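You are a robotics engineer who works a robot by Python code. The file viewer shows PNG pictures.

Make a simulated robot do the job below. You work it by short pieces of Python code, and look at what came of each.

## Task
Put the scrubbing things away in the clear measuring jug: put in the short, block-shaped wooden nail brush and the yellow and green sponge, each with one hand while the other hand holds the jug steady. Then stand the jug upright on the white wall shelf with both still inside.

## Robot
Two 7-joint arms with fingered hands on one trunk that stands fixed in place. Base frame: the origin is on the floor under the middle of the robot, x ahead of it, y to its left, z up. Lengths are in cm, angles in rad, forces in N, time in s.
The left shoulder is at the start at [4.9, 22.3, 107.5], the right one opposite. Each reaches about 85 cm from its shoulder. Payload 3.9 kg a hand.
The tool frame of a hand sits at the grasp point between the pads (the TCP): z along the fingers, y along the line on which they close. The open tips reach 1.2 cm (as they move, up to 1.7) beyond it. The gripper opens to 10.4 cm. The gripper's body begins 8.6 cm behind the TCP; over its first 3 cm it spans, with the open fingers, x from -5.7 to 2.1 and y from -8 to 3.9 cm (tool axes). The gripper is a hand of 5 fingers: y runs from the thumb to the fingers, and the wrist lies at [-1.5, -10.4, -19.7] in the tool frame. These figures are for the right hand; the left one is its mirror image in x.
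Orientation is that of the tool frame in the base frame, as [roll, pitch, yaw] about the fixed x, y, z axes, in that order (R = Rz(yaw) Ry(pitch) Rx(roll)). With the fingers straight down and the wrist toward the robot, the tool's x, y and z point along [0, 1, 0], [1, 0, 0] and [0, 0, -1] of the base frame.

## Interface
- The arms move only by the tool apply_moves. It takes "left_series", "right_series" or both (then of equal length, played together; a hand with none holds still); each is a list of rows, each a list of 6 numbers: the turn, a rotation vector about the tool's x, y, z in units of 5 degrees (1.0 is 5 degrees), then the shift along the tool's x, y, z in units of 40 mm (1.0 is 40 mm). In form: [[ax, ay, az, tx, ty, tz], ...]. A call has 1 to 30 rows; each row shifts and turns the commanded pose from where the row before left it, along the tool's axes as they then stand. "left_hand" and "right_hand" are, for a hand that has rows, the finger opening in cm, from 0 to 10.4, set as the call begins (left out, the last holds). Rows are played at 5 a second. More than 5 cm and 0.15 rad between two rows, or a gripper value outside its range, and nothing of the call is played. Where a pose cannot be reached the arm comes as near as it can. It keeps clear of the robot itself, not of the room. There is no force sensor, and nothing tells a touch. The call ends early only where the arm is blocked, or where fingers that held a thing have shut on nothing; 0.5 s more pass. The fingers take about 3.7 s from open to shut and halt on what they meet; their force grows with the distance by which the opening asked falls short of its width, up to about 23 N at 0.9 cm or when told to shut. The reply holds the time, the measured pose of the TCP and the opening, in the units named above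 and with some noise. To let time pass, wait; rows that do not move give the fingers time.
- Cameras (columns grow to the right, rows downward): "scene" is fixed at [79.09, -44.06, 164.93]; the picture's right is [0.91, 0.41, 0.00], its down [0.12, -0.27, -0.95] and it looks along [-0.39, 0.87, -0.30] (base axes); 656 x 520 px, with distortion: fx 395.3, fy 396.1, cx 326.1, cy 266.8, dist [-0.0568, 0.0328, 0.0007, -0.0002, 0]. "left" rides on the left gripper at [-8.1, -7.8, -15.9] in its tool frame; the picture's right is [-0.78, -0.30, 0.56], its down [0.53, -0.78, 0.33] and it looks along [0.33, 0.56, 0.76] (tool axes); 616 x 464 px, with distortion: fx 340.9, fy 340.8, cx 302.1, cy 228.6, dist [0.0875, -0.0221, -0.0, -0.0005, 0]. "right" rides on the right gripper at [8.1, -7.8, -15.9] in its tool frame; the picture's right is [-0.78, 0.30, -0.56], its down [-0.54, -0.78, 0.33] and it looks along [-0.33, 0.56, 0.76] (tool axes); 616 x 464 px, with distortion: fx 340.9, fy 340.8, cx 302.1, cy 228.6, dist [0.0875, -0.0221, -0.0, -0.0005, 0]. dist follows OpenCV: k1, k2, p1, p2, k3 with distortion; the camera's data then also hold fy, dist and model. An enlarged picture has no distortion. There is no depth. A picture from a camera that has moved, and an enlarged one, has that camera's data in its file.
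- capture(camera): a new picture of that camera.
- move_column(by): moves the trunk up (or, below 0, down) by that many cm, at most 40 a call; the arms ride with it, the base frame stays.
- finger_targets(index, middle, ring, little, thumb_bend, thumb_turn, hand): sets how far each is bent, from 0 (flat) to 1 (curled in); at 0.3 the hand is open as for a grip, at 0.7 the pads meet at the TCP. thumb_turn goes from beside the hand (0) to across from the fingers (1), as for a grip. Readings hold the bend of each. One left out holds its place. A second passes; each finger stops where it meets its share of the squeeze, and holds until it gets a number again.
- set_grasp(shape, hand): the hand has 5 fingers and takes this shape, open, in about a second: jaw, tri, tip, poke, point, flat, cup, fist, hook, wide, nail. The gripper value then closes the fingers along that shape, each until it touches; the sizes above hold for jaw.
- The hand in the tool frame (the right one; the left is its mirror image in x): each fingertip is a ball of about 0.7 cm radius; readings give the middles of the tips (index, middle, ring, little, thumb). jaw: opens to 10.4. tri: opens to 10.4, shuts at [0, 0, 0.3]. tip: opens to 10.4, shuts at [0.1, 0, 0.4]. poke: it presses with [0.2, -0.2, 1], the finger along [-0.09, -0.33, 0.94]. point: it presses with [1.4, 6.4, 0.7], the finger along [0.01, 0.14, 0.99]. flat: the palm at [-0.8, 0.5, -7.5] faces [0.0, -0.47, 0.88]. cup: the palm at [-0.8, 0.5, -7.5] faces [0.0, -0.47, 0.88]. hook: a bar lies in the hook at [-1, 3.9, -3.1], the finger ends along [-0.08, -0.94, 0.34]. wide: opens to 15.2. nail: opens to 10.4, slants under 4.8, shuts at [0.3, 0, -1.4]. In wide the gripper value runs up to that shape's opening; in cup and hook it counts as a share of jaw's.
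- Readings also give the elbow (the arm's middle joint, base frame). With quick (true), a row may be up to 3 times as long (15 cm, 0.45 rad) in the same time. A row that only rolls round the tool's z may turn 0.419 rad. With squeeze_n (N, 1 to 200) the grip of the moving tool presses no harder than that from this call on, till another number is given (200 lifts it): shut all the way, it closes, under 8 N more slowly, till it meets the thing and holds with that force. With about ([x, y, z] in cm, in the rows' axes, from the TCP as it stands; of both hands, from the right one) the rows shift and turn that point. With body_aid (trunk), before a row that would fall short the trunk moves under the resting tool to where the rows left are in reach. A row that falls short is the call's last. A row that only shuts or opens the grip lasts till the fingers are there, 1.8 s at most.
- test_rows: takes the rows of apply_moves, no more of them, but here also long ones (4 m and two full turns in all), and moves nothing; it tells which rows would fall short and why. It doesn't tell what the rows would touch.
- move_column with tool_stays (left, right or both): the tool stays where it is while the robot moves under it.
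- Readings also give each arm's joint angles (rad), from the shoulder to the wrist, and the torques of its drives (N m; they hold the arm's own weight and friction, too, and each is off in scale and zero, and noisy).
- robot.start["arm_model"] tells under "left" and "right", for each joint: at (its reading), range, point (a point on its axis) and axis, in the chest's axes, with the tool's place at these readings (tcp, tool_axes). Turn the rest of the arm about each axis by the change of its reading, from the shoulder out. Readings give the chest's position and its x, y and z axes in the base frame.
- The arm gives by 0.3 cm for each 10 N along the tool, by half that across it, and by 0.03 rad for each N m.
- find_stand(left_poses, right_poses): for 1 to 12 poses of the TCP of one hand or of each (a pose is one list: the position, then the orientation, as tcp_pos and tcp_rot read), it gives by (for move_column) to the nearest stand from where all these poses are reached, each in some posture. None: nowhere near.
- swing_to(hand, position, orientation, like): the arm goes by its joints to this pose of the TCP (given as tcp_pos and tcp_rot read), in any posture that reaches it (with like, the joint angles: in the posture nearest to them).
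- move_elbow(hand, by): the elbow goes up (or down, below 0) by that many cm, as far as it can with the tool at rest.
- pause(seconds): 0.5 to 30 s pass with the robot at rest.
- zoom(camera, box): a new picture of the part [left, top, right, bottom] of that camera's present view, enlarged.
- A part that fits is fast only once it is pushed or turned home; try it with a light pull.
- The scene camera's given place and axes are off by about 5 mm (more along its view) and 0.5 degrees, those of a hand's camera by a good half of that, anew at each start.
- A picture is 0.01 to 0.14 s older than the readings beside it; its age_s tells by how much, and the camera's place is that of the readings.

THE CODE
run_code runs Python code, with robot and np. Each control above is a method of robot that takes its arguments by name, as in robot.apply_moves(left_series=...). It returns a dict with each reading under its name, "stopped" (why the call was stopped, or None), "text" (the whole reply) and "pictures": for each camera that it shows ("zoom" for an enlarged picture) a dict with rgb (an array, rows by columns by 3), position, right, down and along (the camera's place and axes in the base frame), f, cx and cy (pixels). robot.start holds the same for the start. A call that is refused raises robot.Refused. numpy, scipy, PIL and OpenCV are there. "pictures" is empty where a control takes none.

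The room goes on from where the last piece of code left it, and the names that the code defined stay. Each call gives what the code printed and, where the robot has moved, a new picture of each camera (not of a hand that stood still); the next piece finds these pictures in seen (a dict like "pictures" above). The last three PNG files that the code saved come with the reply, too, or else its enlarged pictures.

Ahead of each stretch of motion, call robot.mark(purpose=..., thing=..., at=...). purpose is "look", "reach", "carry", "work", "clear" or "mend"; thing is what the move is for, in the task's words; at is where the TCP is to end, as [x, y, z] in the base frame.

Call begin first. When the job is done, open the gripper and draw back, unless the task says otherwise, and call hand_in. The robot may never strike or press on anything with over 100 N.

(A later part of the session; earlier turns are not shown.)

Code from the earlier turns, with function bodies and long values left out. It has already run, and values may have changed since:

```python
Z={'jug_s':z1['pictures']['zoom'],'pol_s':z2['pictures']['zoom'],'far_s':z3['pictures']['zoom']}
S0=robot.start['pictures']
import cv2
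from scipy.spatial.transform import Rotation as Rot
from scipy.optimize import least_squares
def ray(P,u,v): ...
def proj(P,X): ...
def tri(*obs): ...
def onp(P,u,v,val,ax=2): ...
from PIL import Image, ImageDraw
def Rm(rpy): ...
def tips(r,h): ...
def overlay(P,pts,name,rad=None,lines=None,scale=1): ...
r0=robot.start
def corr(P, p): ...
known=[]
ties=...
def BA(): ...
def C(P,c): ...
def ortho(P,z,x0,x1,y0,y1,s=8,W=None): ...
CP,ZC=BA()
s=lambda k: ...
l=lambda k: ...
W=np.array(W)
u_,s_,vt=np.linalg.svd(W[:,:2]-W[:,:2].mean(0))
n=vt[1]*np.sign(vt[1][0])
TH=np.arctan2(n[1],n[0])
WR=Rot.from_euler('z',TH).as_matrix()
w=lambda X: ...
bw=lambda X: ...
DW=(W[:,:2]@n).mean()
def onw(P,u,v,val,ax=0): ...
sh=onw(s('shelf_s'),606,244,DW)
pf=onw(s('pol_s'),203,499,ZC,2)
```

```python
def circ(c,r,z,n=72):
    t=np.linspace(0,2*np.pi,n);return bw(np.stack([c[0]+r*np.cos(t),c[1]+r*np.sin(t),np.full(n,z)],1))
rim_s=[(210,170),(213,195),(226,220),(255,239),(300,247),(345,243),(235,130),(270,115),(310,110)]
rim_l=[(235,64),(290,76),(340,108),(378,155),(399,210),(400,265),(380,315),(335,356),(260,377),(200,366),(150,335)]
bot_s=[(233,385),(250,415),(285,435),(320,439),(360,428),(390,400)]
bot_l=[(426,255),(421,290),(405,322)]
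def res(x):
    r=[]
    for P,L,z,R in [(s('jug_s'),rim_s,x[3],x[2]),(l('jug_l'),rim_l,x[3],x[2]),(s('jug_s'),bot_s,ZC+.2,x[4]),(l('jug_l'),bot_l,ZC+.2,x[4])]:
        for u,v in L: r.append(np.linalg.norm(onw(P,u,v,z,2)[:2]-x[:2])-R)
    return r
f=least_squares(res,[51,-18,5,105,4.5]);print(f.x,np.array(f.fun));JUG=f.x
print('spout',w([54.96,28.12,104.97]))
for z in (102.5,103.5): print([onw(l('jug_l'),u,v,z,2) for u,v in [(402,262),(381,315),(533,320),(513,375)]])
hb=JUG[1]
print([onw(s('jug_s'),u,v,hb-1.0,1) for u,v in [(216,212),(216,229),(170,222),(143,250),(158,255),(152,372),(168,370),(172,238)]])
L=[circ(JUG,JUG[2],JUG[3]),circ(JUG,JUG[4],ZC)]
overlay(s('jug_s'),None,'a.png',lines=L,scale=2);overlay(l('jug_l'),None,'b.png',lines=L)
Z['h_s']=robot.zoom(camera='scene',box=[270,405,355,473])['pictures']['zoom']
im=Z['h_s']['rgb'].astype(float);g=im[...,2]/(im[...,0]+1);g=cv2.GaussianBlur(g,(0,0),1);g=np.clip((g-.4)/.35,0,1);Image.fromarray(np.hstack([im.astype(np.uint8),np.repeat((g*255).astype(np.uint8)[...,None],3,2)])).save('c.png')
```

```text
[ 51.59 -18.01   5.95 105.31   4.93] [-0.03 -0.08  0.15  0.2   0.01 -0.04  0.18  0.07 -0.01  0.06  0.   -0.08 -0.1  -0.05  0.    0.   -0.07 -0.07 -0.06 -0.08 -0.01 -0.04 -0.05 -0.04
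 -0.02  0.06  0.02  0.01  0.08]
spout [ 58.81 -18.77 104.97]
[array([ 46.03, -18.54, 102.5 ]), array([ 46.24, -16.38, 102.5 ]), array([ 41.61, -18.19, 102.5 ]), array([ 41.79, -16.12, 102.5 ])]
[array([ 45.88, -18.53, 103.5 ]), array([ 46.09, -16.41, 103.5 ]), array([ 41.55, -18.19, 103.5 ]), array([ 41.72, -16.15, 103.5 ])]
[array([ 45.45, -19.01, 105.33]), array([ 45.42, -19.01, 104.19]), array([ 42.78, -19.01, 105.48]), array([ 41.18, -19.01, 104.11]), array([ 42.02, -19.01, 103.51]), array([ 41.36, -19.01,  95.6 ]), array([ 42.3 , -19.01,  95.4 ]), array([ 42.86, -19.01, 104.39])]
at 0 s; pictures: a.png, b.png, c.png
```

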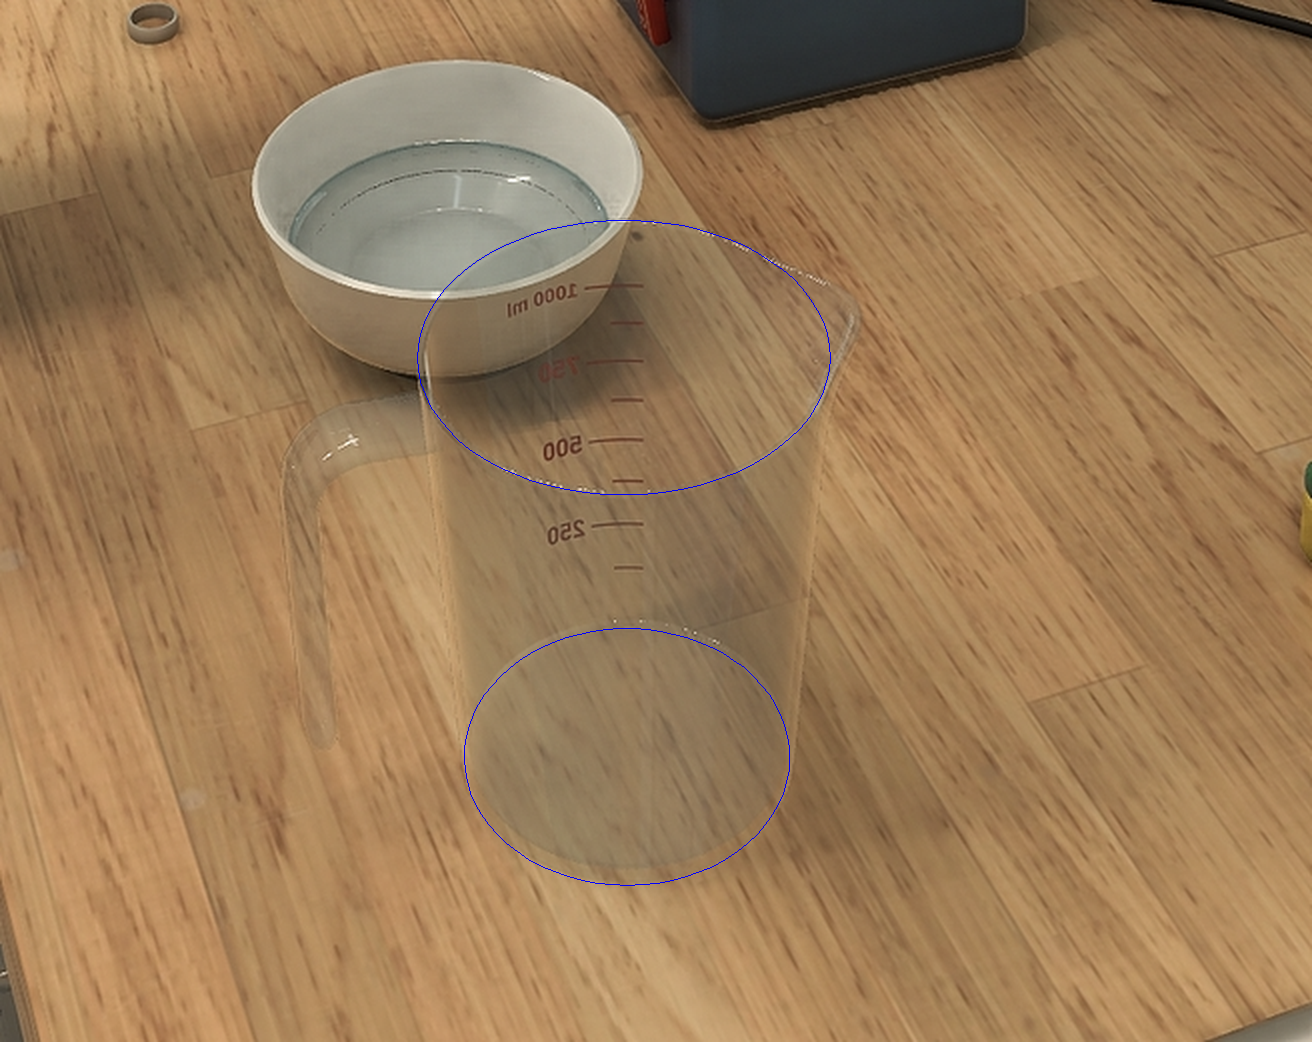

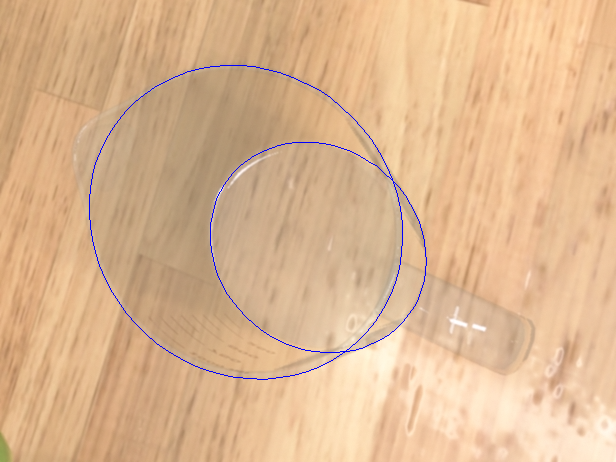

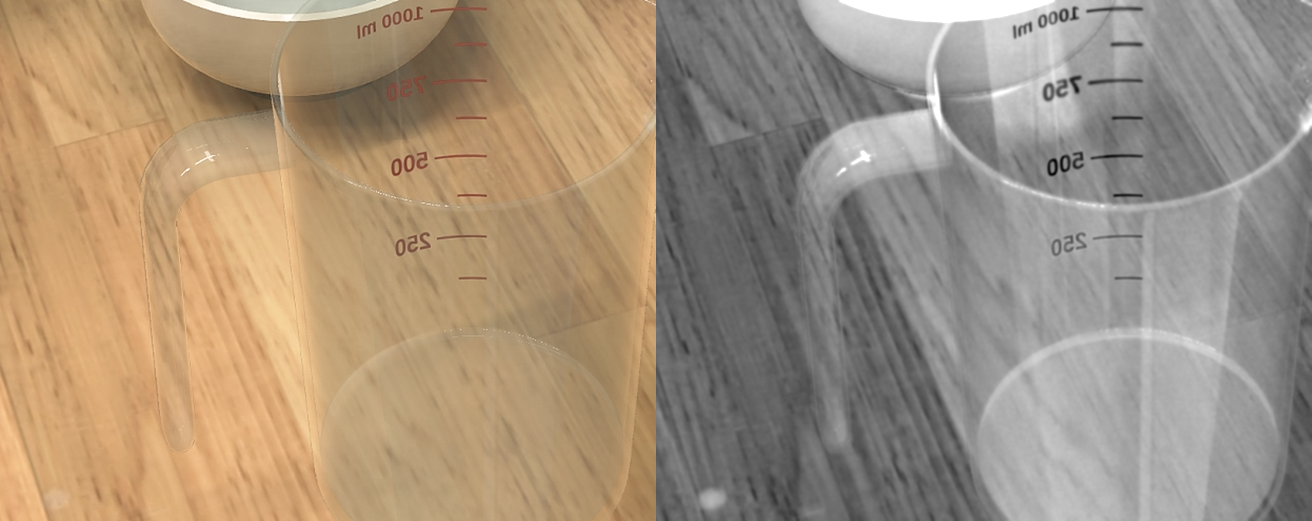

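```python
Rl=Rm(r0['left_tcp_rot']);pl=np.array(r0['left_tcp_pos'])
def ont(P,u,v,val,R,p,ax=0):
    o,d=ray(P,u,v);o=(o-p)@R;d=d@R;return o+d*(val-o[ax])/d[ax]
for nm,u,v,x in [('iMCP',374,135,-1.3),('iPIP',411,285,-1),('iDIP',445,368,-.8),('itip',461,410,-.6),('tb',187,80,0),('tM',160,200,0),('tIP',137,300,0),('ttip',120,354,0)]:
    print(nm,ont(s('lh_s'),u,v,x,Rl,pl))
# brush silhouette fit
sil_s=[(217,210),(217,238),(228,194),(250,186),(272,183),(288,188),(340,228),(390,266),(401,285),(401,310),(392,326),(365,333),(340,336),(320,329),(270,288),(222,247)]
sil_l=[(108,461),(118,437),(135,422),(157,417),(178,422),(197,438),(206,457)]
def rbox(x):
    a,b,yaw,L,Wd,z0,z1,rc=x;t=np.linspace(0,np.pi/2,7);pts=[]
    for k,(sx,sy) in enumerate([(1,1),(-1,1),(-1,-1),(1,-1)]):
        for z,e in [(z0,.25),(z0+.25,0),(z1-.4,0),(z1-.12,.12),(z1,.4)]:
            for tt in t+k*np.pi/2: pts.append([sx*(Wd/2-rc)+(rc-e)*np.cos(tt),sy*(L/2-rc)+(rc-e)*np.sin(tt),z])
    return np.array(pts)@Rot.from_euler('z',yaw).as_matrix().T+[a,b,0]
def res(x):
    r=[];pts=bw(rbox(x))
    for P,L in [(s('br_s'),sil_s),(l('brl'),sil_l)]:
        h=cv2.convexHull(proj(P,pts).astype(np.float32))
        r+=[cv2.pointPolygonTest(h,(float(u),float(v)),True) for u,v in L]
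    return np.r_[r,(x[5]-ZC-1.2)/.2]
f=least_squares(res,[89.6,26.5,0.01,9,3.5,ZC+1.2,ZC+3.2,1.2],diff_step=None,jac=lambda x:np.array([(res(x+e*.01)-res(x-e*.01))/.02 for e in np.eye(8)]).T);print(f.x,np.degrees(f.x[2]),f.fun);BR=f.x
print(np.sqrt(np.diag(np.linalg.inv(f.jac.T@f.jac))))
AM=robot.start['arm_model']
def fk(h,q,cp,ca):
    m=AM[h];R=np.eye(3);t=np.zeros(3);P=[]
    for i in range(7):
        p=np.array(m['point'][i]);P.append(R@p+t)
        Ri=Rot.from_rotvec(np.array(m['axis'][i])*(q[i]-m['at'][i])).as_matrix()
        t=R@(p-Ri@p)+t;R=R@Ri
    Cc=np.array(ca).T
    return cp+Cc@(R@np.array(m['tcp'])+t),Cc@R@np.array(m['tool_axes']).T,cp+np.array(P)@Cc.T
print(fk('left',r0['left_joint angles'],np.array(r0['chest position']),r0['chest axes']))
```

```text
iMCP [-1.3   3.27 -8.1 ]
iPIP [-1.    4.3  -3.62]
iDIP [-0.8   5.3  -1.13]
itip [-0.6   5.73  0.19]
tb [ 0.   -3.39 -8.86]
tM [ 0.   -4.43 -5.02]
tIP [ 0.   -5.35 -1.69]
ttip [ 0.   -6.02  0.18]
[89.75 26.52  0.06  9.67  3.61 92.07 94.01  1.27] 3.2382354777640745 [ 0.26  0.57  1.06 -1.02 -1.4   0.24  0.49 -1.22  0.09 -1.08 -1.06  1.3   1.04  0.28 -0.94 -1.    1.25  1.21 -0.07 -0.14  0.31 -0.36 -0.13  0.72]
[0.04 0.07 0.01 0.12 0.08 0.04 0.06 0.11]
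(array([ 47.29,  22.25, 138.67]), array([[ 0.,  1., -0.],
       [ 1., -0., -0.],
       [-0., -0., -1.]]), array([[  4.93,  15.3 , 107.45],
       [  4.93,  22.25, 107.45],
       [ 10.54,  25.8 , 114.69],
       [ 23.6 ,  32.3 , 132.5 ],
       [ 28.38,  30.81, 141.02],
       [ 36.86,  23.8 , 158.39],
       [ 40.17,  23.79, 154.  ]]))
at 0 s; pictures: none, as the robot has not moved
```

```python
from scipy.spatial.transform import Slerp, RotationSpline
D0=np.array([[0,1,0],[1,0,0],[0,0,-1.]]).T  # wall frame, fingers down, y to the wall
def rx(d): return Rot.from_euler('x',d,degrees=True).as_matrix()
def ry(d): return Rot.from_euler('y',d,degrees=True).as_matrix()
def rz(d): return Rot.from_euler('z',d,degrees=True).as_matrix()
def ori(yaw,lam=0,tau=0):
    # yaw: heading of tool y; lam: tool +x dips by lam; tau: fingers tip toward +y
    return rz(yaw)@ry(-tau)@rx(-lam)@D0
def pose6(p,R): return [float(v) for v in np.r_[bw(p),Rot.from_matrix(WR@R).as_euler('xyz')]]
def cur(r,h): return w(r[h+'_tcp_pos']),WR.T@Rm(r[h+'_tcp_rot'])
def rows_from(path):
    out=[]
    for (p0,R0),(p1,R1) in zip(path[:-1],path[1:]):
        out.append([float(v) for v in np.r_[np.degrees(Rot.from_matrix(R0.T@R1).as_rotvec())/5,R0.T@(p1-p0)/4]])
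    return out
def fkw(h,q,r,dz=0):
    p,R,P=fk(h,q,np.array(r['chest position'])+[0,0,dz],r['chest axes']);return w(p),WR.T@R,w(P)
def ikstep(h,q,p,R,r,dz=0,it=12,k0=0.0):
    q=np.array(q,float);lo,hi=np.array(AM[h]['range']).T
    for _ in range(it):
        p0,R0,P=fkw(h,q,r,dz);e=np.r_[(p-p0)/20,Rot.from_matrix(R@R0.T).as_rotvec()]
        if np.linalg.norm(e)<1e-3 and _>0: break
        J=np.zeros((6,7))
        for i in range(7):
            q2=q.copy();q2[i]+=1e-4;p1,R1,_p=fkw(h,q2,r,dz);J[:,i]=np.r_[(p1-p0)/20,Rot.from_matrix(R1@R0.T).as_rotvec()]/1e-4
        for i in range(7):
            if (q[i]<=lo[i]+1e-3 and (J.T@np.linalg.solve(J@J.T+1e-3*np.eye(6),e))[i]<0) or (q[i]>=hi[i]-1e-3 and (J.T@np.linalg.solve(J@J.T+1e-3*np.eye(6),e))[i]>0): J[:,i]=0
        dq=J.T@np.linalg.solve(J@J.T+1e-3*np.eye(6),e)
        q=np.clip(q+dq*min(1,.3/abs(dq).max()),lo,hi)
    return q,np.linalg.norm(e)
print(ori(0,25,5),ori(90,90),ori(-90,-90),sep='\n')
def fs(**k):
    r=robot.find_stand(**k);return r['text']
for nm,p,R in [('brush0',[89.7,26.5,93.3],ori(3,0,5)),('brush25',[89.7,28.3,93.3],ori(8,25,7)),('brush25b',[89.7,28.3,93.3],ori(3,25,5)),('brush35',[89.7,28.3,93.3],ori(3,35,5)),
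   ('spA',[77,-21.3,92.6],ori(87,40,0)),('spB',[77,-21.3,92.6],ori(-93,-30,0)),('jugA',[51.6,-18,100],ori(-20,65,0)),('shelf',[80,3,160],ori(53,65,0)),('shelf80',[80,3,160],ori(53,80,0))]:
    print(nm,fs(left_poses=[pose6(p,R)]))
    print('   ',robot.test_rows(left_series=rows_from([cur(r0,'left'),(np.array(p),R)]))['text'])
for lam in (-90,-70,-50):
    p,R=np.array([41.6,-17.1,100]),ori(-95,lam,0)
    print(lam,fs(right_poses=[pose6(p,R)]),robot.test_rows(right_series=rows_from([cur(r0,'right'),(p,R)]))['text'])
```

```text
[[ 0.04  1.    0.08]
 [ 0.91  0.   -0.42]
 [-0.42  0.09 -0.9 ]]
[[-0.  0.  1.]
 [ 0.  1. -0.]
 [-1.  0. -0.]]
[[ 0.  0.  1.]
 [ 0. -1.  0.]
 [ 1.  0. -0.]]
brush0 by: None
    every row is in reach
left fingertips at the last pose, as now bent (base frame): [[49.0, 85.9, 93.8], [47.8, 87.1, 93.7], [46.5, 88.3, 94.1], [45.1, 88.9, 96.0], [40.7, 77.6, 92.9]]
brush25 by: None
    every row is in reach
left fingertips at the last pose, as now bent (base frame): [[47.4, 87.4, 94.3], [46.3, 88.5, 93.5], [45.0, 89.6, 93.2], [43.0, 90.6, 94.2], [39.9, 78.5, 92.7]]
brush25b by: None
    every row is in reach
left fingertips at the last pose, as now bent (base frame): [[47.7, 87.1, 94.1], [46.7, 88.2, 93.3], [45.5, 89.4, 92.9], [43.7, 90.6, 94.0], [39.5, 78.8, 92.9]]
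brush35 by: None
    left hand would fall short: row 1 (row 1: joint 4 at its end (1 is at the shoulder); short by 2.0 cm and 0.017 rad; no clear posture reaches the last pose from here; it does with the tool turned by [0.454, 0.052, 0.244] rad about the base axes; with body_aid the robot looks for a place from which the rows are in reach)
left fingertips at the last pose, as now bent (base frame): [[47.7, 87.1, 94.2], [46.8, 88.1, 93.2], [45.7, 89.3, 92.5], [43.8, 90.6, 93.2], [39.5, 78.8, 92.9]]
spA by: -10.0
    every row is in reach
left fingertips at the last pose, as now bent (base frame): [[66.0, 43.9, 93.0], [65.0, 43.2, 91.9], [63.8, 42.2, 91.1], [62.2, 40.4, 91.6], [73.4, 34.9, 92.7]]
spB by: -10.0
    every row is in reach
left fingertips at the last pose, as now bent (base frame): [[73.0, 34.6, 92.3], [74.2, 35.5, 93.1], [75.2, 36.3, 94.3], [75.3, 36.8, 96.7], [65.5, 43.6, 92.7]]
jugA by: 0.0
    every row is in reach
left fingertips at the last pose, as now bent (base frame): [[54.6, 25.5, 100.7], [54.4, 26.1, 99.1], [54.0, 27.1, 97.7], [52.8, 29.2, 97.2], [43.8, 20.9, 100.2]]
shelf by: None
    left hand would fall short: row 1 (row 1: the arm is stretched; short by 20.1 cm and 0.908 rad; the last pose is in reach with the trunk moved by 15.0 cm; with body_aid the robot looks for a place from which the rows are in reach)
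left fingertips at the last pose, as now bent (base frame): [[54.0, 64.2, 160.7], [53.4, 64.3, 159.1], [52.3, 64.2, 157.7], [50.0, 63.6, 157.2], [55.3, 52.6, 160.2]]
shelf80 by: None
    left hand would fall short: row 1 (row 1: the arm is stretched; short by 8.0 cm and 0.384 rad; the last pose is in reach with the trunk moved by 15.0 cm; with body_aid the robot looks for a place from which the rows are in reach)
left fingertips at the last pose, as now bent (base frame): [[53.9, 64.2, 160.8], [53.7, 64.3, 159.1], [53.0, 64.3, 157.5], [50.9, 63.7, 156.4], [55.3, 52.6, 160.2]]
solution.py:74: UserWarning: Gimbal lock detected. Setting third angle to zero since it is not possible to uniquely determine all angles.
-90 by: None right hand would fall short: row 1 (row 1: the arm would meet the robot's body; short by 1.3 cm and 0.052 rad; another posture of the arm reaches the last pose; with body_aid the robot looks for a place from which the rows are in reach)
right fingertips at the last pose, as now bent (base frame): [[45.5, 12.9, 100.9], [45.6, 12.9, 99.2], [45.3, 12.6, 97.5], [43.7, 11.5, 95.9], [37.9, 21.8, 100.3]]
-70 by: -10.0 every row is in reach
right fingertips at the last pose, as now bent (base frame): [[45.6, 13.0, 100.7], [45.3, 12.6, 99.1], [44.6, 12.0, 97.6], [42.7, 10.7, 96.9], [37.9, 21.8, 100.2]]
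-50 by: 0.0 every row is in reach
right fingertips at the last pose, as now bent (base frame): [[45.7, 13.1, 100.5], [45.0, 12.4, 99.2], [43.9, 11.5, 98.1], [41.9, 10.1, 98.2], [37.9, 21.8, 100.1]]
at 0 s; pictures: scene
```

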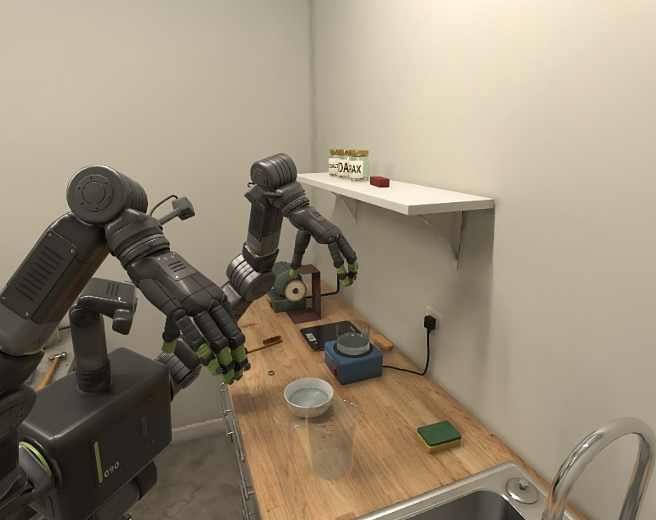

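```python
from scipy.interpolate import CubicSpline
def mkpath(wps,n=None,v=3.2,om=0.11,ramp=(.25,.3)):
    P=np.array([p for p,_ in wps],float);Rs=Rot.from_matrix([R for _,R in wps])
    d=np.maximum(np.linalg.norm(np.diff(P,axis=0),axis=1)/v,(Rs[:-1].inv()*Rs[1:]).magnitude()/om)
    t=np.r_[0,np.cumsum(np.maximum(d,1e-3))]
    cs=CubicSpline(t,P,bc_type='natural');rs=Slerp(t,Rs) if len(wps)==2 else RotationSpline(t,Rs)
    if n is None: n=max(2,int(np.ceil(t[-1]/(1-sum(ramp)/2))))
    u=(np.arange(n)+.5)/n;sp=np.minimum(1,np.minimum(u/max(ramp[0],1e-6),(1-u)/max(ramp[1],1e-6)))
    tt=np.clip(np.r_[0,np.cumsum(sp)]/sp.sum()*t[-1],0,t[-1])
    return list(zip(cs(tt),rs(tt).as_matrix()))
def stat(path):
    a=np.array(rows_from(path));return len(a),round(np.linalg.norm(a[:,3:],axis=1).max()*4,2),round(np.radians(np.linalg.norm(a[:,:3],axis=1).max()*5),3)
def sim(h,path,r,q=None,dz=0,every=3):
    q=np.array(r[h+'_joint angles']) if q is None else q;out=[]
    for i,(p,R) in enumerate(path):
        q,e=ikstep(h,q,p,R,r,dz);P=fkw(h,q,r,dz)[2];out.append((q,P))
        if every and (i%every==0 or i==len(path)-1): print(i,'tcp',p,'elb',P[3],'wr',P[5],'q',q,round(e,3))
    return out
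HD=np.radians(174.5);HB=np.array([41.75,-17.05,99.8])
RH=ori(-95.5,-65,0);hdir=np.array([np.cos(HD),np.sin(HD),0])
pH=HB+hdir*0.25
preH=pH+hdir*4.5+[0,0,2.0]
RB=ori(5,22,5);pB=np.array([89.6,28.6,93.4]);preB=pB+[-1.0,0,8]
pathL=mkpath([cur(r0,'left'),(np.array([71,7,123.]),ori(-15,10,8)),(np.array([85.5,25,110.]),ori(2,20,8)),(preB,RB)],n=28)
pathR=mkpath([cur(r0,'right'),(np.array([31,-27,119.]),ori(-72,-35,0)),(preH,RH)],n=28)
print(stat(pathL),stat(pathR))
oL=sim('left',pathL,r0);oR=sim('right',pathR,r0)
t=robot.test_rows(left_series=rows_from(pathL),right_series=rows_from(pathR));print({k:v for k,v in t.items() if k!='pictures'})
print('cup top',onw(s('pol_s'),176,188,17.5+2,1),onw(s('pol_s'),357,192,17.5-2,1))
```

```text
(28, np.float64(3.75), np.float64(0.056)) (28, np.float64(2.23), np.float64(0.071))
0 tcp [ 49.55 -17.63 138.39] elb [ 39.72   6.3  132.33] wr [ 43.26  -9.2  158.13] q [ 2.61  0.37 -1.29  0.75  1.46 -2.01  0.39] 0.0
3 tcp [ 50.89 -16.15 137.36] elb [ 41.39   8.12 131.24] wr [ 44.28  -7.65 156.96] q [ 2.59  0.46 -1.28  0.86  1.46 -2.    0.44] 0.0
6 tcp [ 54.9  -11.67 134.27] elb [ 44.8   13.05 127.94] wr [ 47.31  -3.08 153.47] q [ 2.55  0.66 -1.28  1.08  1.44 -1.98  0.52] 0.0
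9 tcp [ 61.05  -4.72 129.7 ] elb [ 47.2   19.63 122.89] wr [ 51.95   3.77 148.27] q [ 2.49  0.92 -1.29  1.27  1.38 -1.93  0.57] 0.0
12 tcp [ 67.46   2.75 125.25] elb [ 47.45  25.14 118.09] wr [ 56.9   10.99 143.16] q [ 2.44  1.14 -1.31  1.34  1.3  -1.83  0.53] 0.0
15 tcp [ 74.04  10.74 121.16] elb [ 46.59  28.95 114.44] wr [ 62.17  18.73 138.34] q [ 2.4   1.31 -1.32  1.26  1.24 -1.69  0.44] 0.0
18 tcp [ 80.36  18.63 116.68] elb [ 45.88  30.73 112.44] wr [ 67.5   26.44 133.23] q [ 2.34  1.39 -1.34  1.05  1.22 -1.5   0.32] 0.0
21 tcp [ 85.28  24.73 110.44] elb [ 46.    30.77 111.59] wr [ 72.14  32.43 126.82] q [ 2.25  1.41 -1.37  0.77  1.3  -1.32  0.17] 0.0
24 tcp [ 87.63  27.49 104.54] elb [ 46.71  29.8  111.09] wr [ 74.78  35.18 121.15] q [ 2.13  1.38 -1.39  0.56  1.45 -1.19  0.05] 0.0
27 tcp [ 88.54  28.53 101.6 ] elb [ 47.47  28.57 110.98] wr [ 75.85  36.23 118.34] q [ 2.06  1.34 -1.39  0.42  1.54 -1.14 -0.04] 0.001
28 tcp [ 88.6  28.6 101.4] elb [ 47.56  28.4  111.  ] wr [ 75.93  36.3  118.15] q [ 2.05  1.34 -1.39  0.4   1.54 -1.14 -0.05] 0.0
0 tcp [ 25.31 -40.44 138.44] elb [ -2.21 -34.78 134.61] wr [ 16.86 -34.14 158.17] q [ 2.69  0.18 -1.45  0.73 -1.48  1.94 -2.56] 0.0
3 tcp [ 25.62 -39.63 137.3 ] elb [ -3.12 -36.12 134.14] wr [ 16.74 -33.47 156.89] q [ 2.67  0.23 -1.43  0.85 -1.47  1.92 -2.43] 0.0
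6 tcp [ 26.57 -37.19 133.88] elb [ -4.88 -38.9  132.76] wr [ 16.43 -31.44 152.98] q [ 2.62  0.33 -1.4   1.14 -1.43  1.85 -2.1 ] 0.0
9 tcp [ 28.05 -33.52 128.68] elb [ -6.18 -41.36 131.02] wr [ 16.08 -28.19 146.81] q [ 2.57  0.41 -1.39  1.48 -1.42  1.74 -1.66] 0.0
12 tcp [ 29.64 -29.85 123.32] elb [ -6.24 -42.51 129.91] wr [ 15.86 -24.42 140.08] q [ 2.53  0.44 -1.41  1.76 -1.47  1.62 -1.23] 0.0
15 tcp [ 31.35 -26.3  117.91] elb [ -4.52 -42.2  129.7 ] wr [ 15.88 -20.   132.78] q [ 2.5   0.39 -1.47  1.98 -1.61  1.54 -0.77] 0.0
18 tcp [ 33.21 -22.91 112.46] elb [ -0.11 -39.79 130.07] wr [ 16.4  -14.91 124.86] q [ 2.48  0.24 -1.56  2.14 -1.8   1.55 -0.28] 0.0
21 tcp [ 35.08 -19.74 107.16] elb [  6.53 -34.98 129.36] wr [ 17.62  -9.69 116.86] q [ 2.45 -0.   -1.67  2.18 -1.97  1.66  0.17] 0.0
24 tcp [ 36.39 -17.62 103.55] elb [ 11.23 -30.73 127.35] wr [ 18.87  -6.13 111.39] q [ 2.4  -0.2  -1.75  2.13 -2.04  1.76  0.43] 0.0
27 tcp [ 36.98 -16.66 101.91] elb [ 13.13 -28.72 126.02] wr [ 19.54  -4.53 108.93] q [ 2.37 -0.29 -1.79  2.09 -2.06  1.8   0.54] 0.0
28 tcp [ 37.02 -16.59 101.8 ] elb [ 13.25 -28.59 125.92] wr [ 19.6   -4.42 108.77] q [ 2.37 -0.3  -1.79  2.09 -2.06  1.81  0.55] 0.0
{'stopped': None, 'text': 'every row is in reach\nleft fingertips at the last pose, as now bent (base frame): [[46.6, 86.7, 102.2], [45.5, 87.8, 101.5], [44.3, 89.0, 101.2], [42.4, 90.0, 102.4], [38.6, 78.1, 101.0]]\nright fingertips at the last pose, as now bent (base frame): [[42.0, 10.1, 102.5], [41.6, 9.7, 100.9], [40.7, 9.0, 99.5], [38.8, 7.6, 99.0], [34.3, 19.0, 102.0]]', 'every row is in reach': '', 'left fingertips at the last pose, as now bent (base frame)': [[46.6, 86.7, 102.2], [45.5, 87.8, 101.5], [44.3, 89.0, 101.2], [42.4, 90.0, 102.4], [38.6, 78.1, 101.0]], 'right fingertips at the last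 pose, as now bent (base frame)': [[42.0, 10.1, 102.5], [41.6, 9.7, 100.9], [40.7, 9.0, 99.5], [38.8, 7.6, 99.0], [34.3, 19.0, 102.0]]}
cup top [ 68.18  19.5  106.91] [ 78.77  15.5  106.48]
at 0 s; pictures: scene
```

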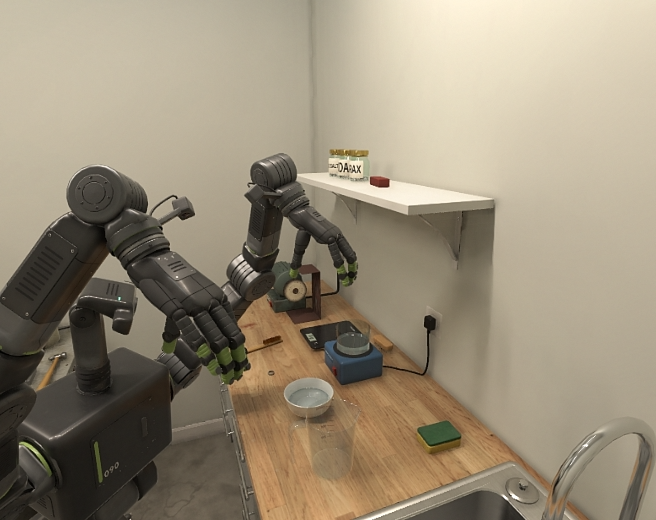

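```python
HB=np.array([41.75,-17.05,99.3])
RH=ori(-13,-73,0);print(RH)
zh=RH[:,2]*[1,1,0];zh/=np.linalg.norm(zh)
pH=HB-RH[:,1]*0.1
preH=pH-zh*5.5+[0,0,1.0]
pathR=mkpath([cur(r0,'right'),(np.array([33.5,-33,116.]),ori(-27,-40,0)),(preH,RH)],n=28)
print(stat(pathR));oR=sim('right',pathR,r0,every=4)
print(robot.test_rows(left_series=rows_from(pathL+[(pB,RB)]),right_series=rows_from(pathR+[(pH,RH)]))['text'])
```

```text
[[ 0.07  0.97  0.22]
 [ 0.28 -0.22  0.93]
 [ 0.96  0.   -0.29]]
(28, np.float64(2.24), np.float64(0.069))
0 tcp [ 25.31 -40.44 138.44] elb [ -2.21 -34.78 134.61] wr [ 16.86 -34.14 158.17] q [ 2.69  0.18 -1.45  0.73 -1.48  1.94 -2.56] 0.0
4 tcp [ 26.13 -39.84 136.08] elb [ -3.44 -37.65 133.23] wr [ 16.67 -34.94 155.75] q [ 2.63  0.27 -1.4   0.91 -1.44  1.88 -2.43] 0.0
8 tcp [ 28.55 -38.   129.18] elb [ -5.74 -43.92 128.21] wr [ 16.32 -37.25 147.9 ] q [ 2.45  0.46 -1.32  1.3  -1.35  1.67 -2.18] 0.0
12 tcp [ 31.47 -35.33 121.21] elb [ -7.23 -48.61 121.42] wr [ 16.79 -39.56 137.55] q [ 2.21  0.61 -1.27  1.62 -1.34  1.34 -2.03] 0.0
16 tcp [ 34.44 -31.76 113.71] elb [ -7.16 -50.98 114.57] wr [ 18.68 -40.82 126.73] q [ 1.95  0.67 -1.26  1.8  -1.38  1.01 -1.98] 0.0
20 tcp [ 37.49 -27.2  106.71] elb [ -5.13 -51.38 107.39] wr [ 21.95 -40.58 115.67] q [ 1.68  0.63 -1.28  1.85 -1.4   0.71 -2.02] 0.0
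24 tcp [ 39.68 -23.61 101.89] elb [ -2.79 -50.14 101.18] wr [ 24.86 -39.41 107.45] q [ 1.47  0.54 -1.27  1.81 -1.34  0.55 -2.18] 0.0
28 tcp [ 40.42 -22.39 100.3 ] elb [ -1.94 -49.25  98.7 ] wr [ 25.9  -38.84 104.63] q [ 1.39  0.5  -1.25  1.77 -1.3   0.52 -2.27] 0.0
every row is in reach
left fingertips at the last pose, as now bent (base frame): [[47.3, 87.4, 94.2], [46.2, 88.5, 93.5], [45.0, 89.7, 93.2], [43.1, 90.8, 94.4], [39.3, 78.9, 93.0]]
right fingertips at the last pose, as now bent (base frame): [[46.2, 20.7, 100.1], [46.5, 20.4, 98.4], [47.0, 19.6, 96.9], [48.0, 17.6, 96.0], [36.4, 14.3, 99.5]]
at 0 s; pictures: scene
```

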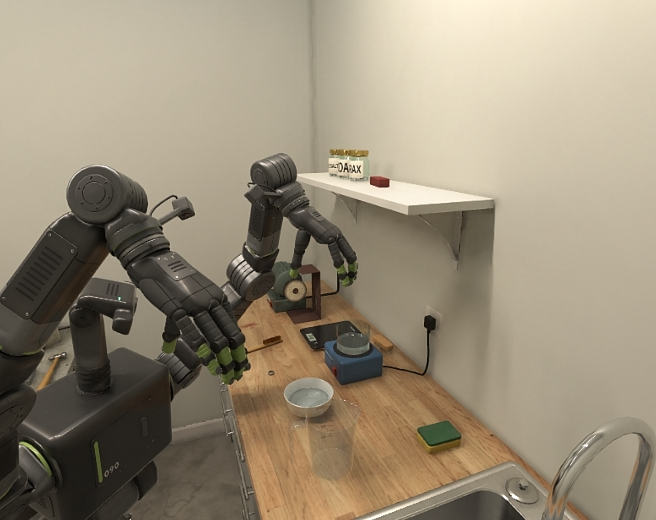

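```python
for nm,u,v,x in [('mMCP',420,125,0.8),('mPIP',488,263,0.1),('mDIP',494,357,0.2),('mtip',488,402,1.1)]:
    print(nm,ont(s('lh_s'),u,v,x,Rl,pl))
RB=ori(5,22,9);pB=np.array([89.5,28.6,93.4]);preB=pB+[-1.7,0,8]
pathL=mkpath([cur(r0,'left'),(np.array([71,7,123.]),ori(-15,10,10)),(np.array([85,25,110.5]),ori(2,20,11)),(preB,RB)],n=28)
def show(r):
    print('stopped',r['stopped'],'t',r['clock'],'chest',r['chest position'],r['chest axes'][0],r['trunk travel left (down, up)'])
    for h in ('left','right'):
        print(h,'tcp',w(r[h+'_tcp_pos']),'elb',w(r[h+'_elbow']),'open',r[h+'_gripper_width'],'q',r[h+'_joint angles'],'\n  tq',r[h+'_joint torques'],'bend',r[h+'_bend'],'\n  tips',r[h+'_fingertips'])
        if h in CMD: print('  err',cur(r,h)[0]-CMD[h][0],np.degrees(Rot.from_matrix(cur(r,h)[1]@CMD[h][1].T).as_rotvec()))
CMD={}
def go(L=None,R=None,**k):
    global r
    if L is not None: k['left_series']=rows_from(L)
    if R is not None: k['right_series']=rows_from(R)
    r=robot.apply_moves(**k)
    if L is not None: CMD['left']=L[-1]
    if R is not None: CMD['right']=R[-1]
    show(r)
    if r['stopped'] or 'short' in r['text']: print(r['text'])
    return r
robot.mark(purpose='reach',thing='wooden nail brush (left hand) and measuring jug (right hand)',at=[float(v) for v in bw(pB)])
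r=robot.set_grasp(shape='tri',hand='left');print(r['left_fingertips'])
r=go(pathL,pathR,left_hand=5.4,right_hand=3.2)
```

```text
mMCP [ 0.8   3.84 -7.96]
mPIP [ 0.1   6.27 -4.21]
mDIP [ 0.2   6.46 -1.3 ]
mtip [1.1  5.94 0.48]
[[-0.85, 5.75, 0.33], [0.91, 5.92, 0.39], [2.5, -0.63, -5.22], [3.69, -0.76, -5.51], [0.03, -5.93, 0.19]]
stopped None t 7.7 chest [1.03, 0.3, 108.01] [0.9906, -0.0003, -0.1368] [-19.6, 19.5]
left tcp [ 87.42  28.87 101.69] elb [ 44.68  33.25 108.84] open 5.33 q [2.025, 1.522, -1.422, 0.756, 1.532, -1.063, 0.122] 
  tq [5.66, -5.74, 5.48, 2.16, 0.33, 0.77, -0.16] bend [0.49, 0.49, 0.95, 0.96, 0.5, 1.0] 
  tips [[-0.97, 3.37, 0.45], [0.89, 3.33, 0.43], [2.52, -0.72, -5.53], [3.67, -0.84, -6.09], [0.07, -3.53, 0.34]]
  err [-0.38  0.27  0.29] [0.11 0.09 0.33]
right tcp [ 40.41 -22.47 100.65] elb [ -2.46 -49.32  98.88] open 3.25 q [1.382, 0.506, -1.229, 1.785, -1.307, 0.527, -2.258] 
  tq [15.62, 0.6, 7.58, 1.74, 0.18, -1.07, -0.06] bend [0.58, 0.58, 0.58, 0.58, 0.58, 1.0] 
  tips [[0.64, 2.21, 0.45], [-1.07, 2.31, 0.38], [-2.7, 2.25, 0.05], [-4.2, 2.5, -1.25], [0.0, -2.36, 0.28]]
  err [-0.   -0.08  0.35] [ 0.03  0.14 -0.2 ]
at 8 s; pictures: scene, right, left
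```

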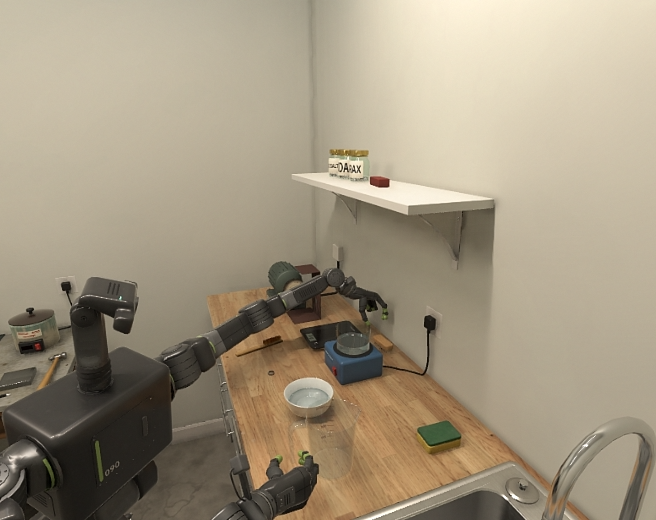

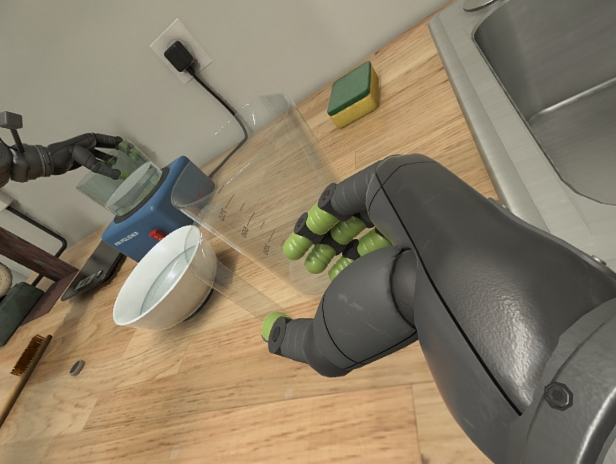

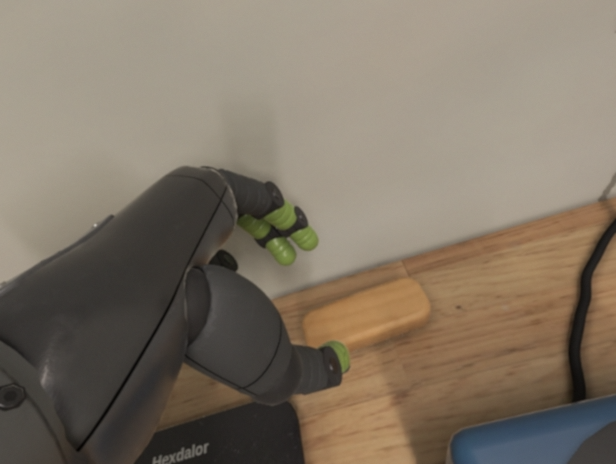

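```python
r1=r;S1=dict(seen)
def zm(name,cam,box):
    Z[name]=robot.zoom(camera=cam,box=box)['pictures']['zoom'];return Z[name]
rr=lambda k:C(Z[k],'r')
zm('br_l1','left',[270,220,500,393]);zm('h_r1','right',[150,170,370,336]);zm('lh_s1','scene',[320,270,430,358])
def hull(P,pts):
    uv=proj(P,pts).astype(np.float32);i=cv2.convexHull(uv,returnPoints=False)[:,0];return pts[np.r_[i,i[0]]]
overlay(l('br_l1'),[np.array([50.02,76.73,90.73]),np.array([51.07,81.11,90.73])],'a.png',lines=[hull(l('br_l1'),bw(rbox(BR))),bw([[DW,10,ZC],[DW,35,ZC]])],scale=2)
hp=np.array([-hdir[1],hdir[0],0])
hl=[bw([HB+hp*sg*1.07+[0,0,-4.5],HB+hp*sg*1.07+[0,0,3]]) for sg in (1,-1)]
overlay(rr('h_r1'),tips(r1,'right'),'b.png',rad=.7,lines=[circ(JUG,JUG[2],JUG[3]),circ(JUG,JUG[4],ZC)]+hl,scale=2)
overlay(s('lh_s1'),tips(r1,'left'),'c.png',rad=.7,scale=2)
```

```text
at 8 s; pictures: a.png, b.png, c.png
```

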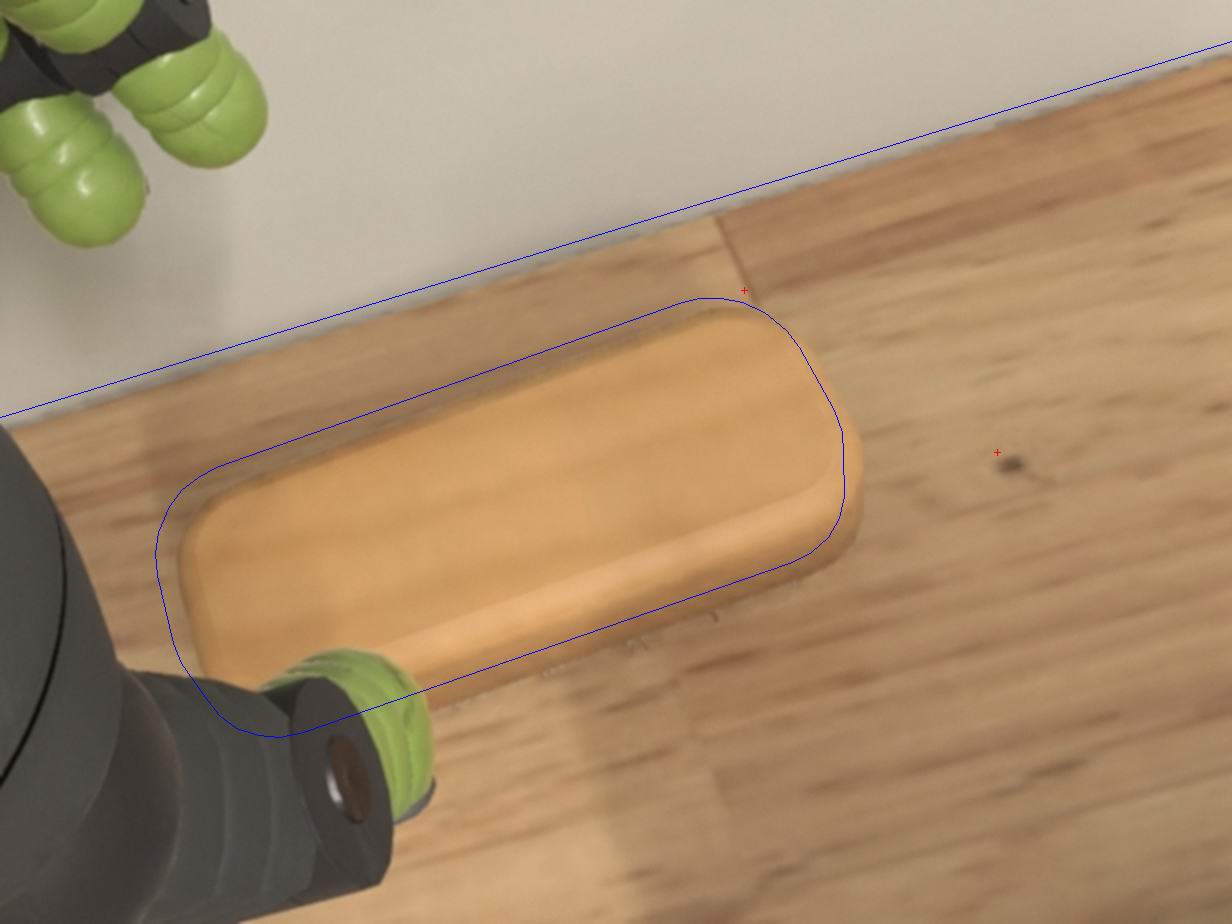

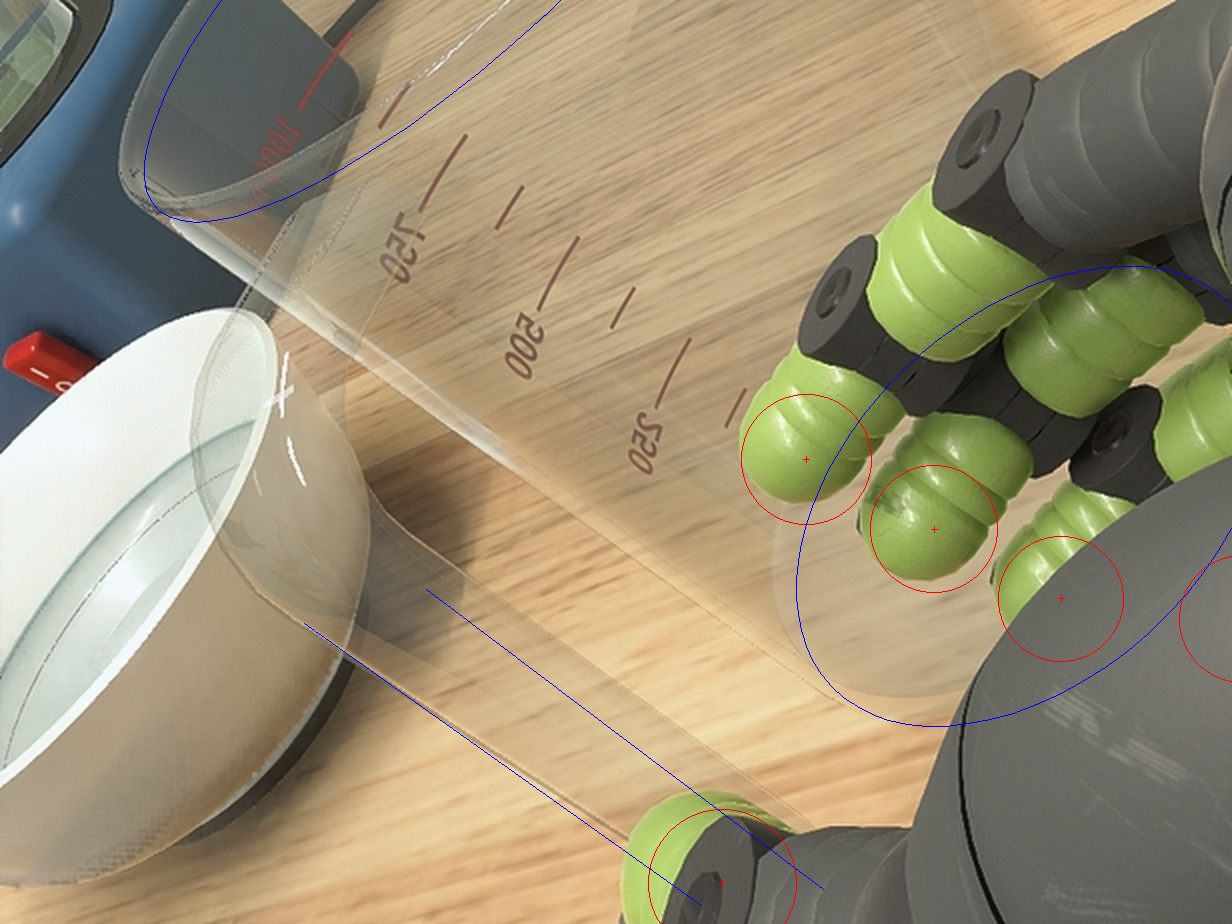

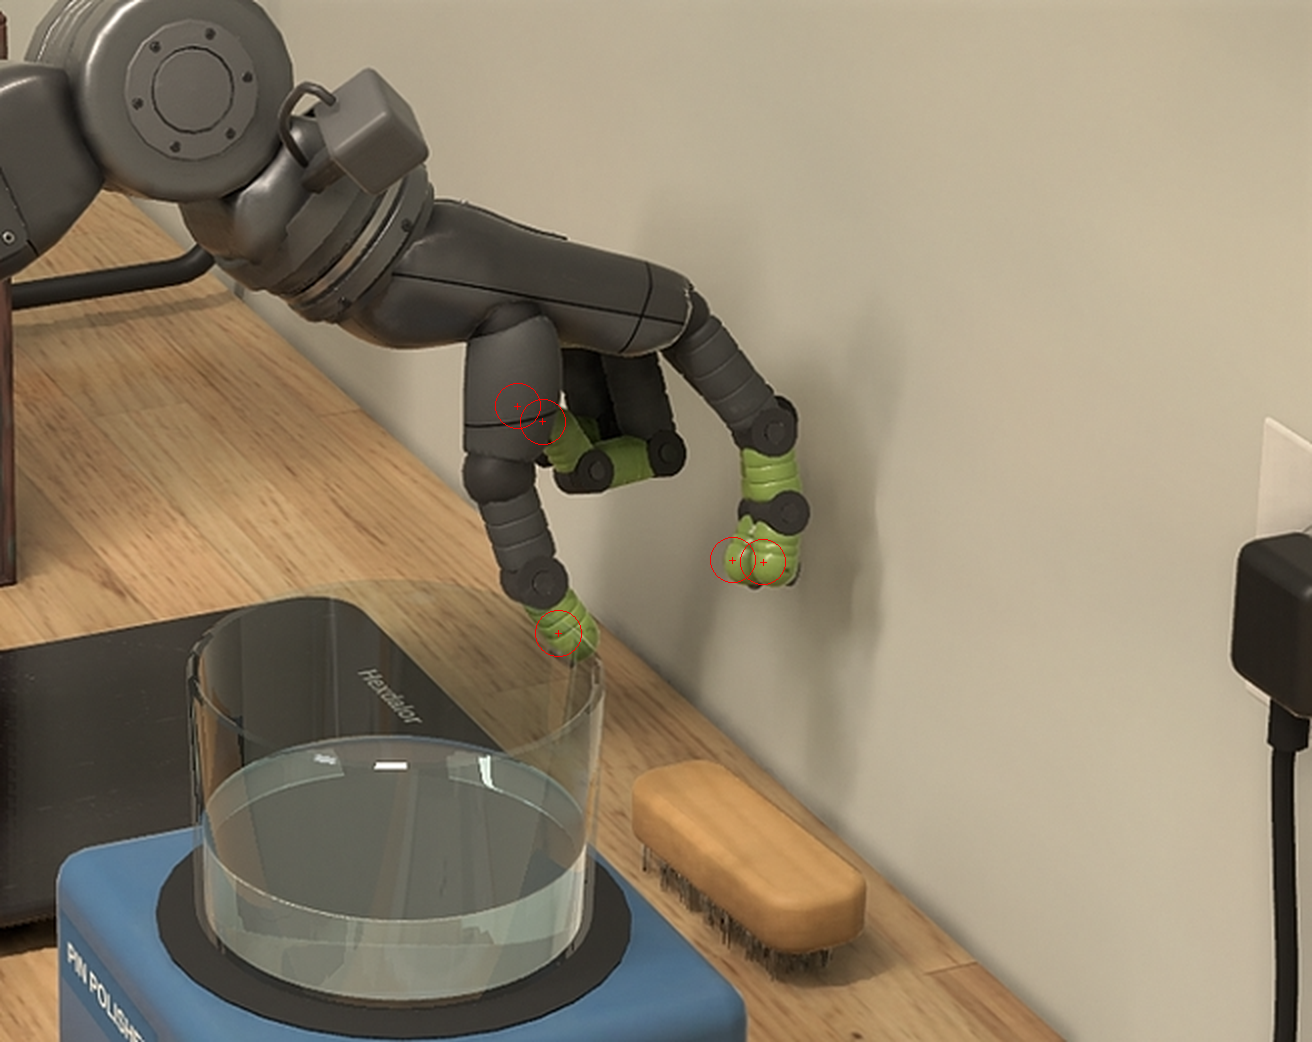

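```python
t1r,t1l=tips(r1,'right'),tips(r1,'left')
known+= [('r',Z['h_r1'],803/2,438/2,t1r[0],0.07),('r',Z['h_r1'],923/2,517/2,t1r[1],0.07),('l',Z['br_l1'],212/2,110/2,t1l[0],0.07),('l',Z['br_l1'],89/2,188/2,t1l[1],0.07),
 ('s',Z['lh_s1'],576/2,636/2,t1l[4],0.12),('s',Z['lh_s1'],775/2,563/2,t1l[0],0.12)]
ties[13][0].append(('l',Z['br_l1'],1011/2,465/2))
ties.append(([('s',Z['br_s'],488,343),('l',Z['brl'],136,340),('l',Z['br_l1'],716/2,214/2)],1))
ties.append(([('s',Z['h_s'],486,156),('r',Z['h_r1'],578/2,237/2)],0))
ties.append(([('s',Z['h_s'],486,236),('r',Z['h_r1'],689/2,339/2)],0))
ties.append(([('s',Z['h_s'],486,8),('r',Z['h_r1'],353/2,30/2)],0))
zm('sp_r1','right',[230,30,410,166])
```

```text
at 8 s; pictures: 055_zoom.png
```

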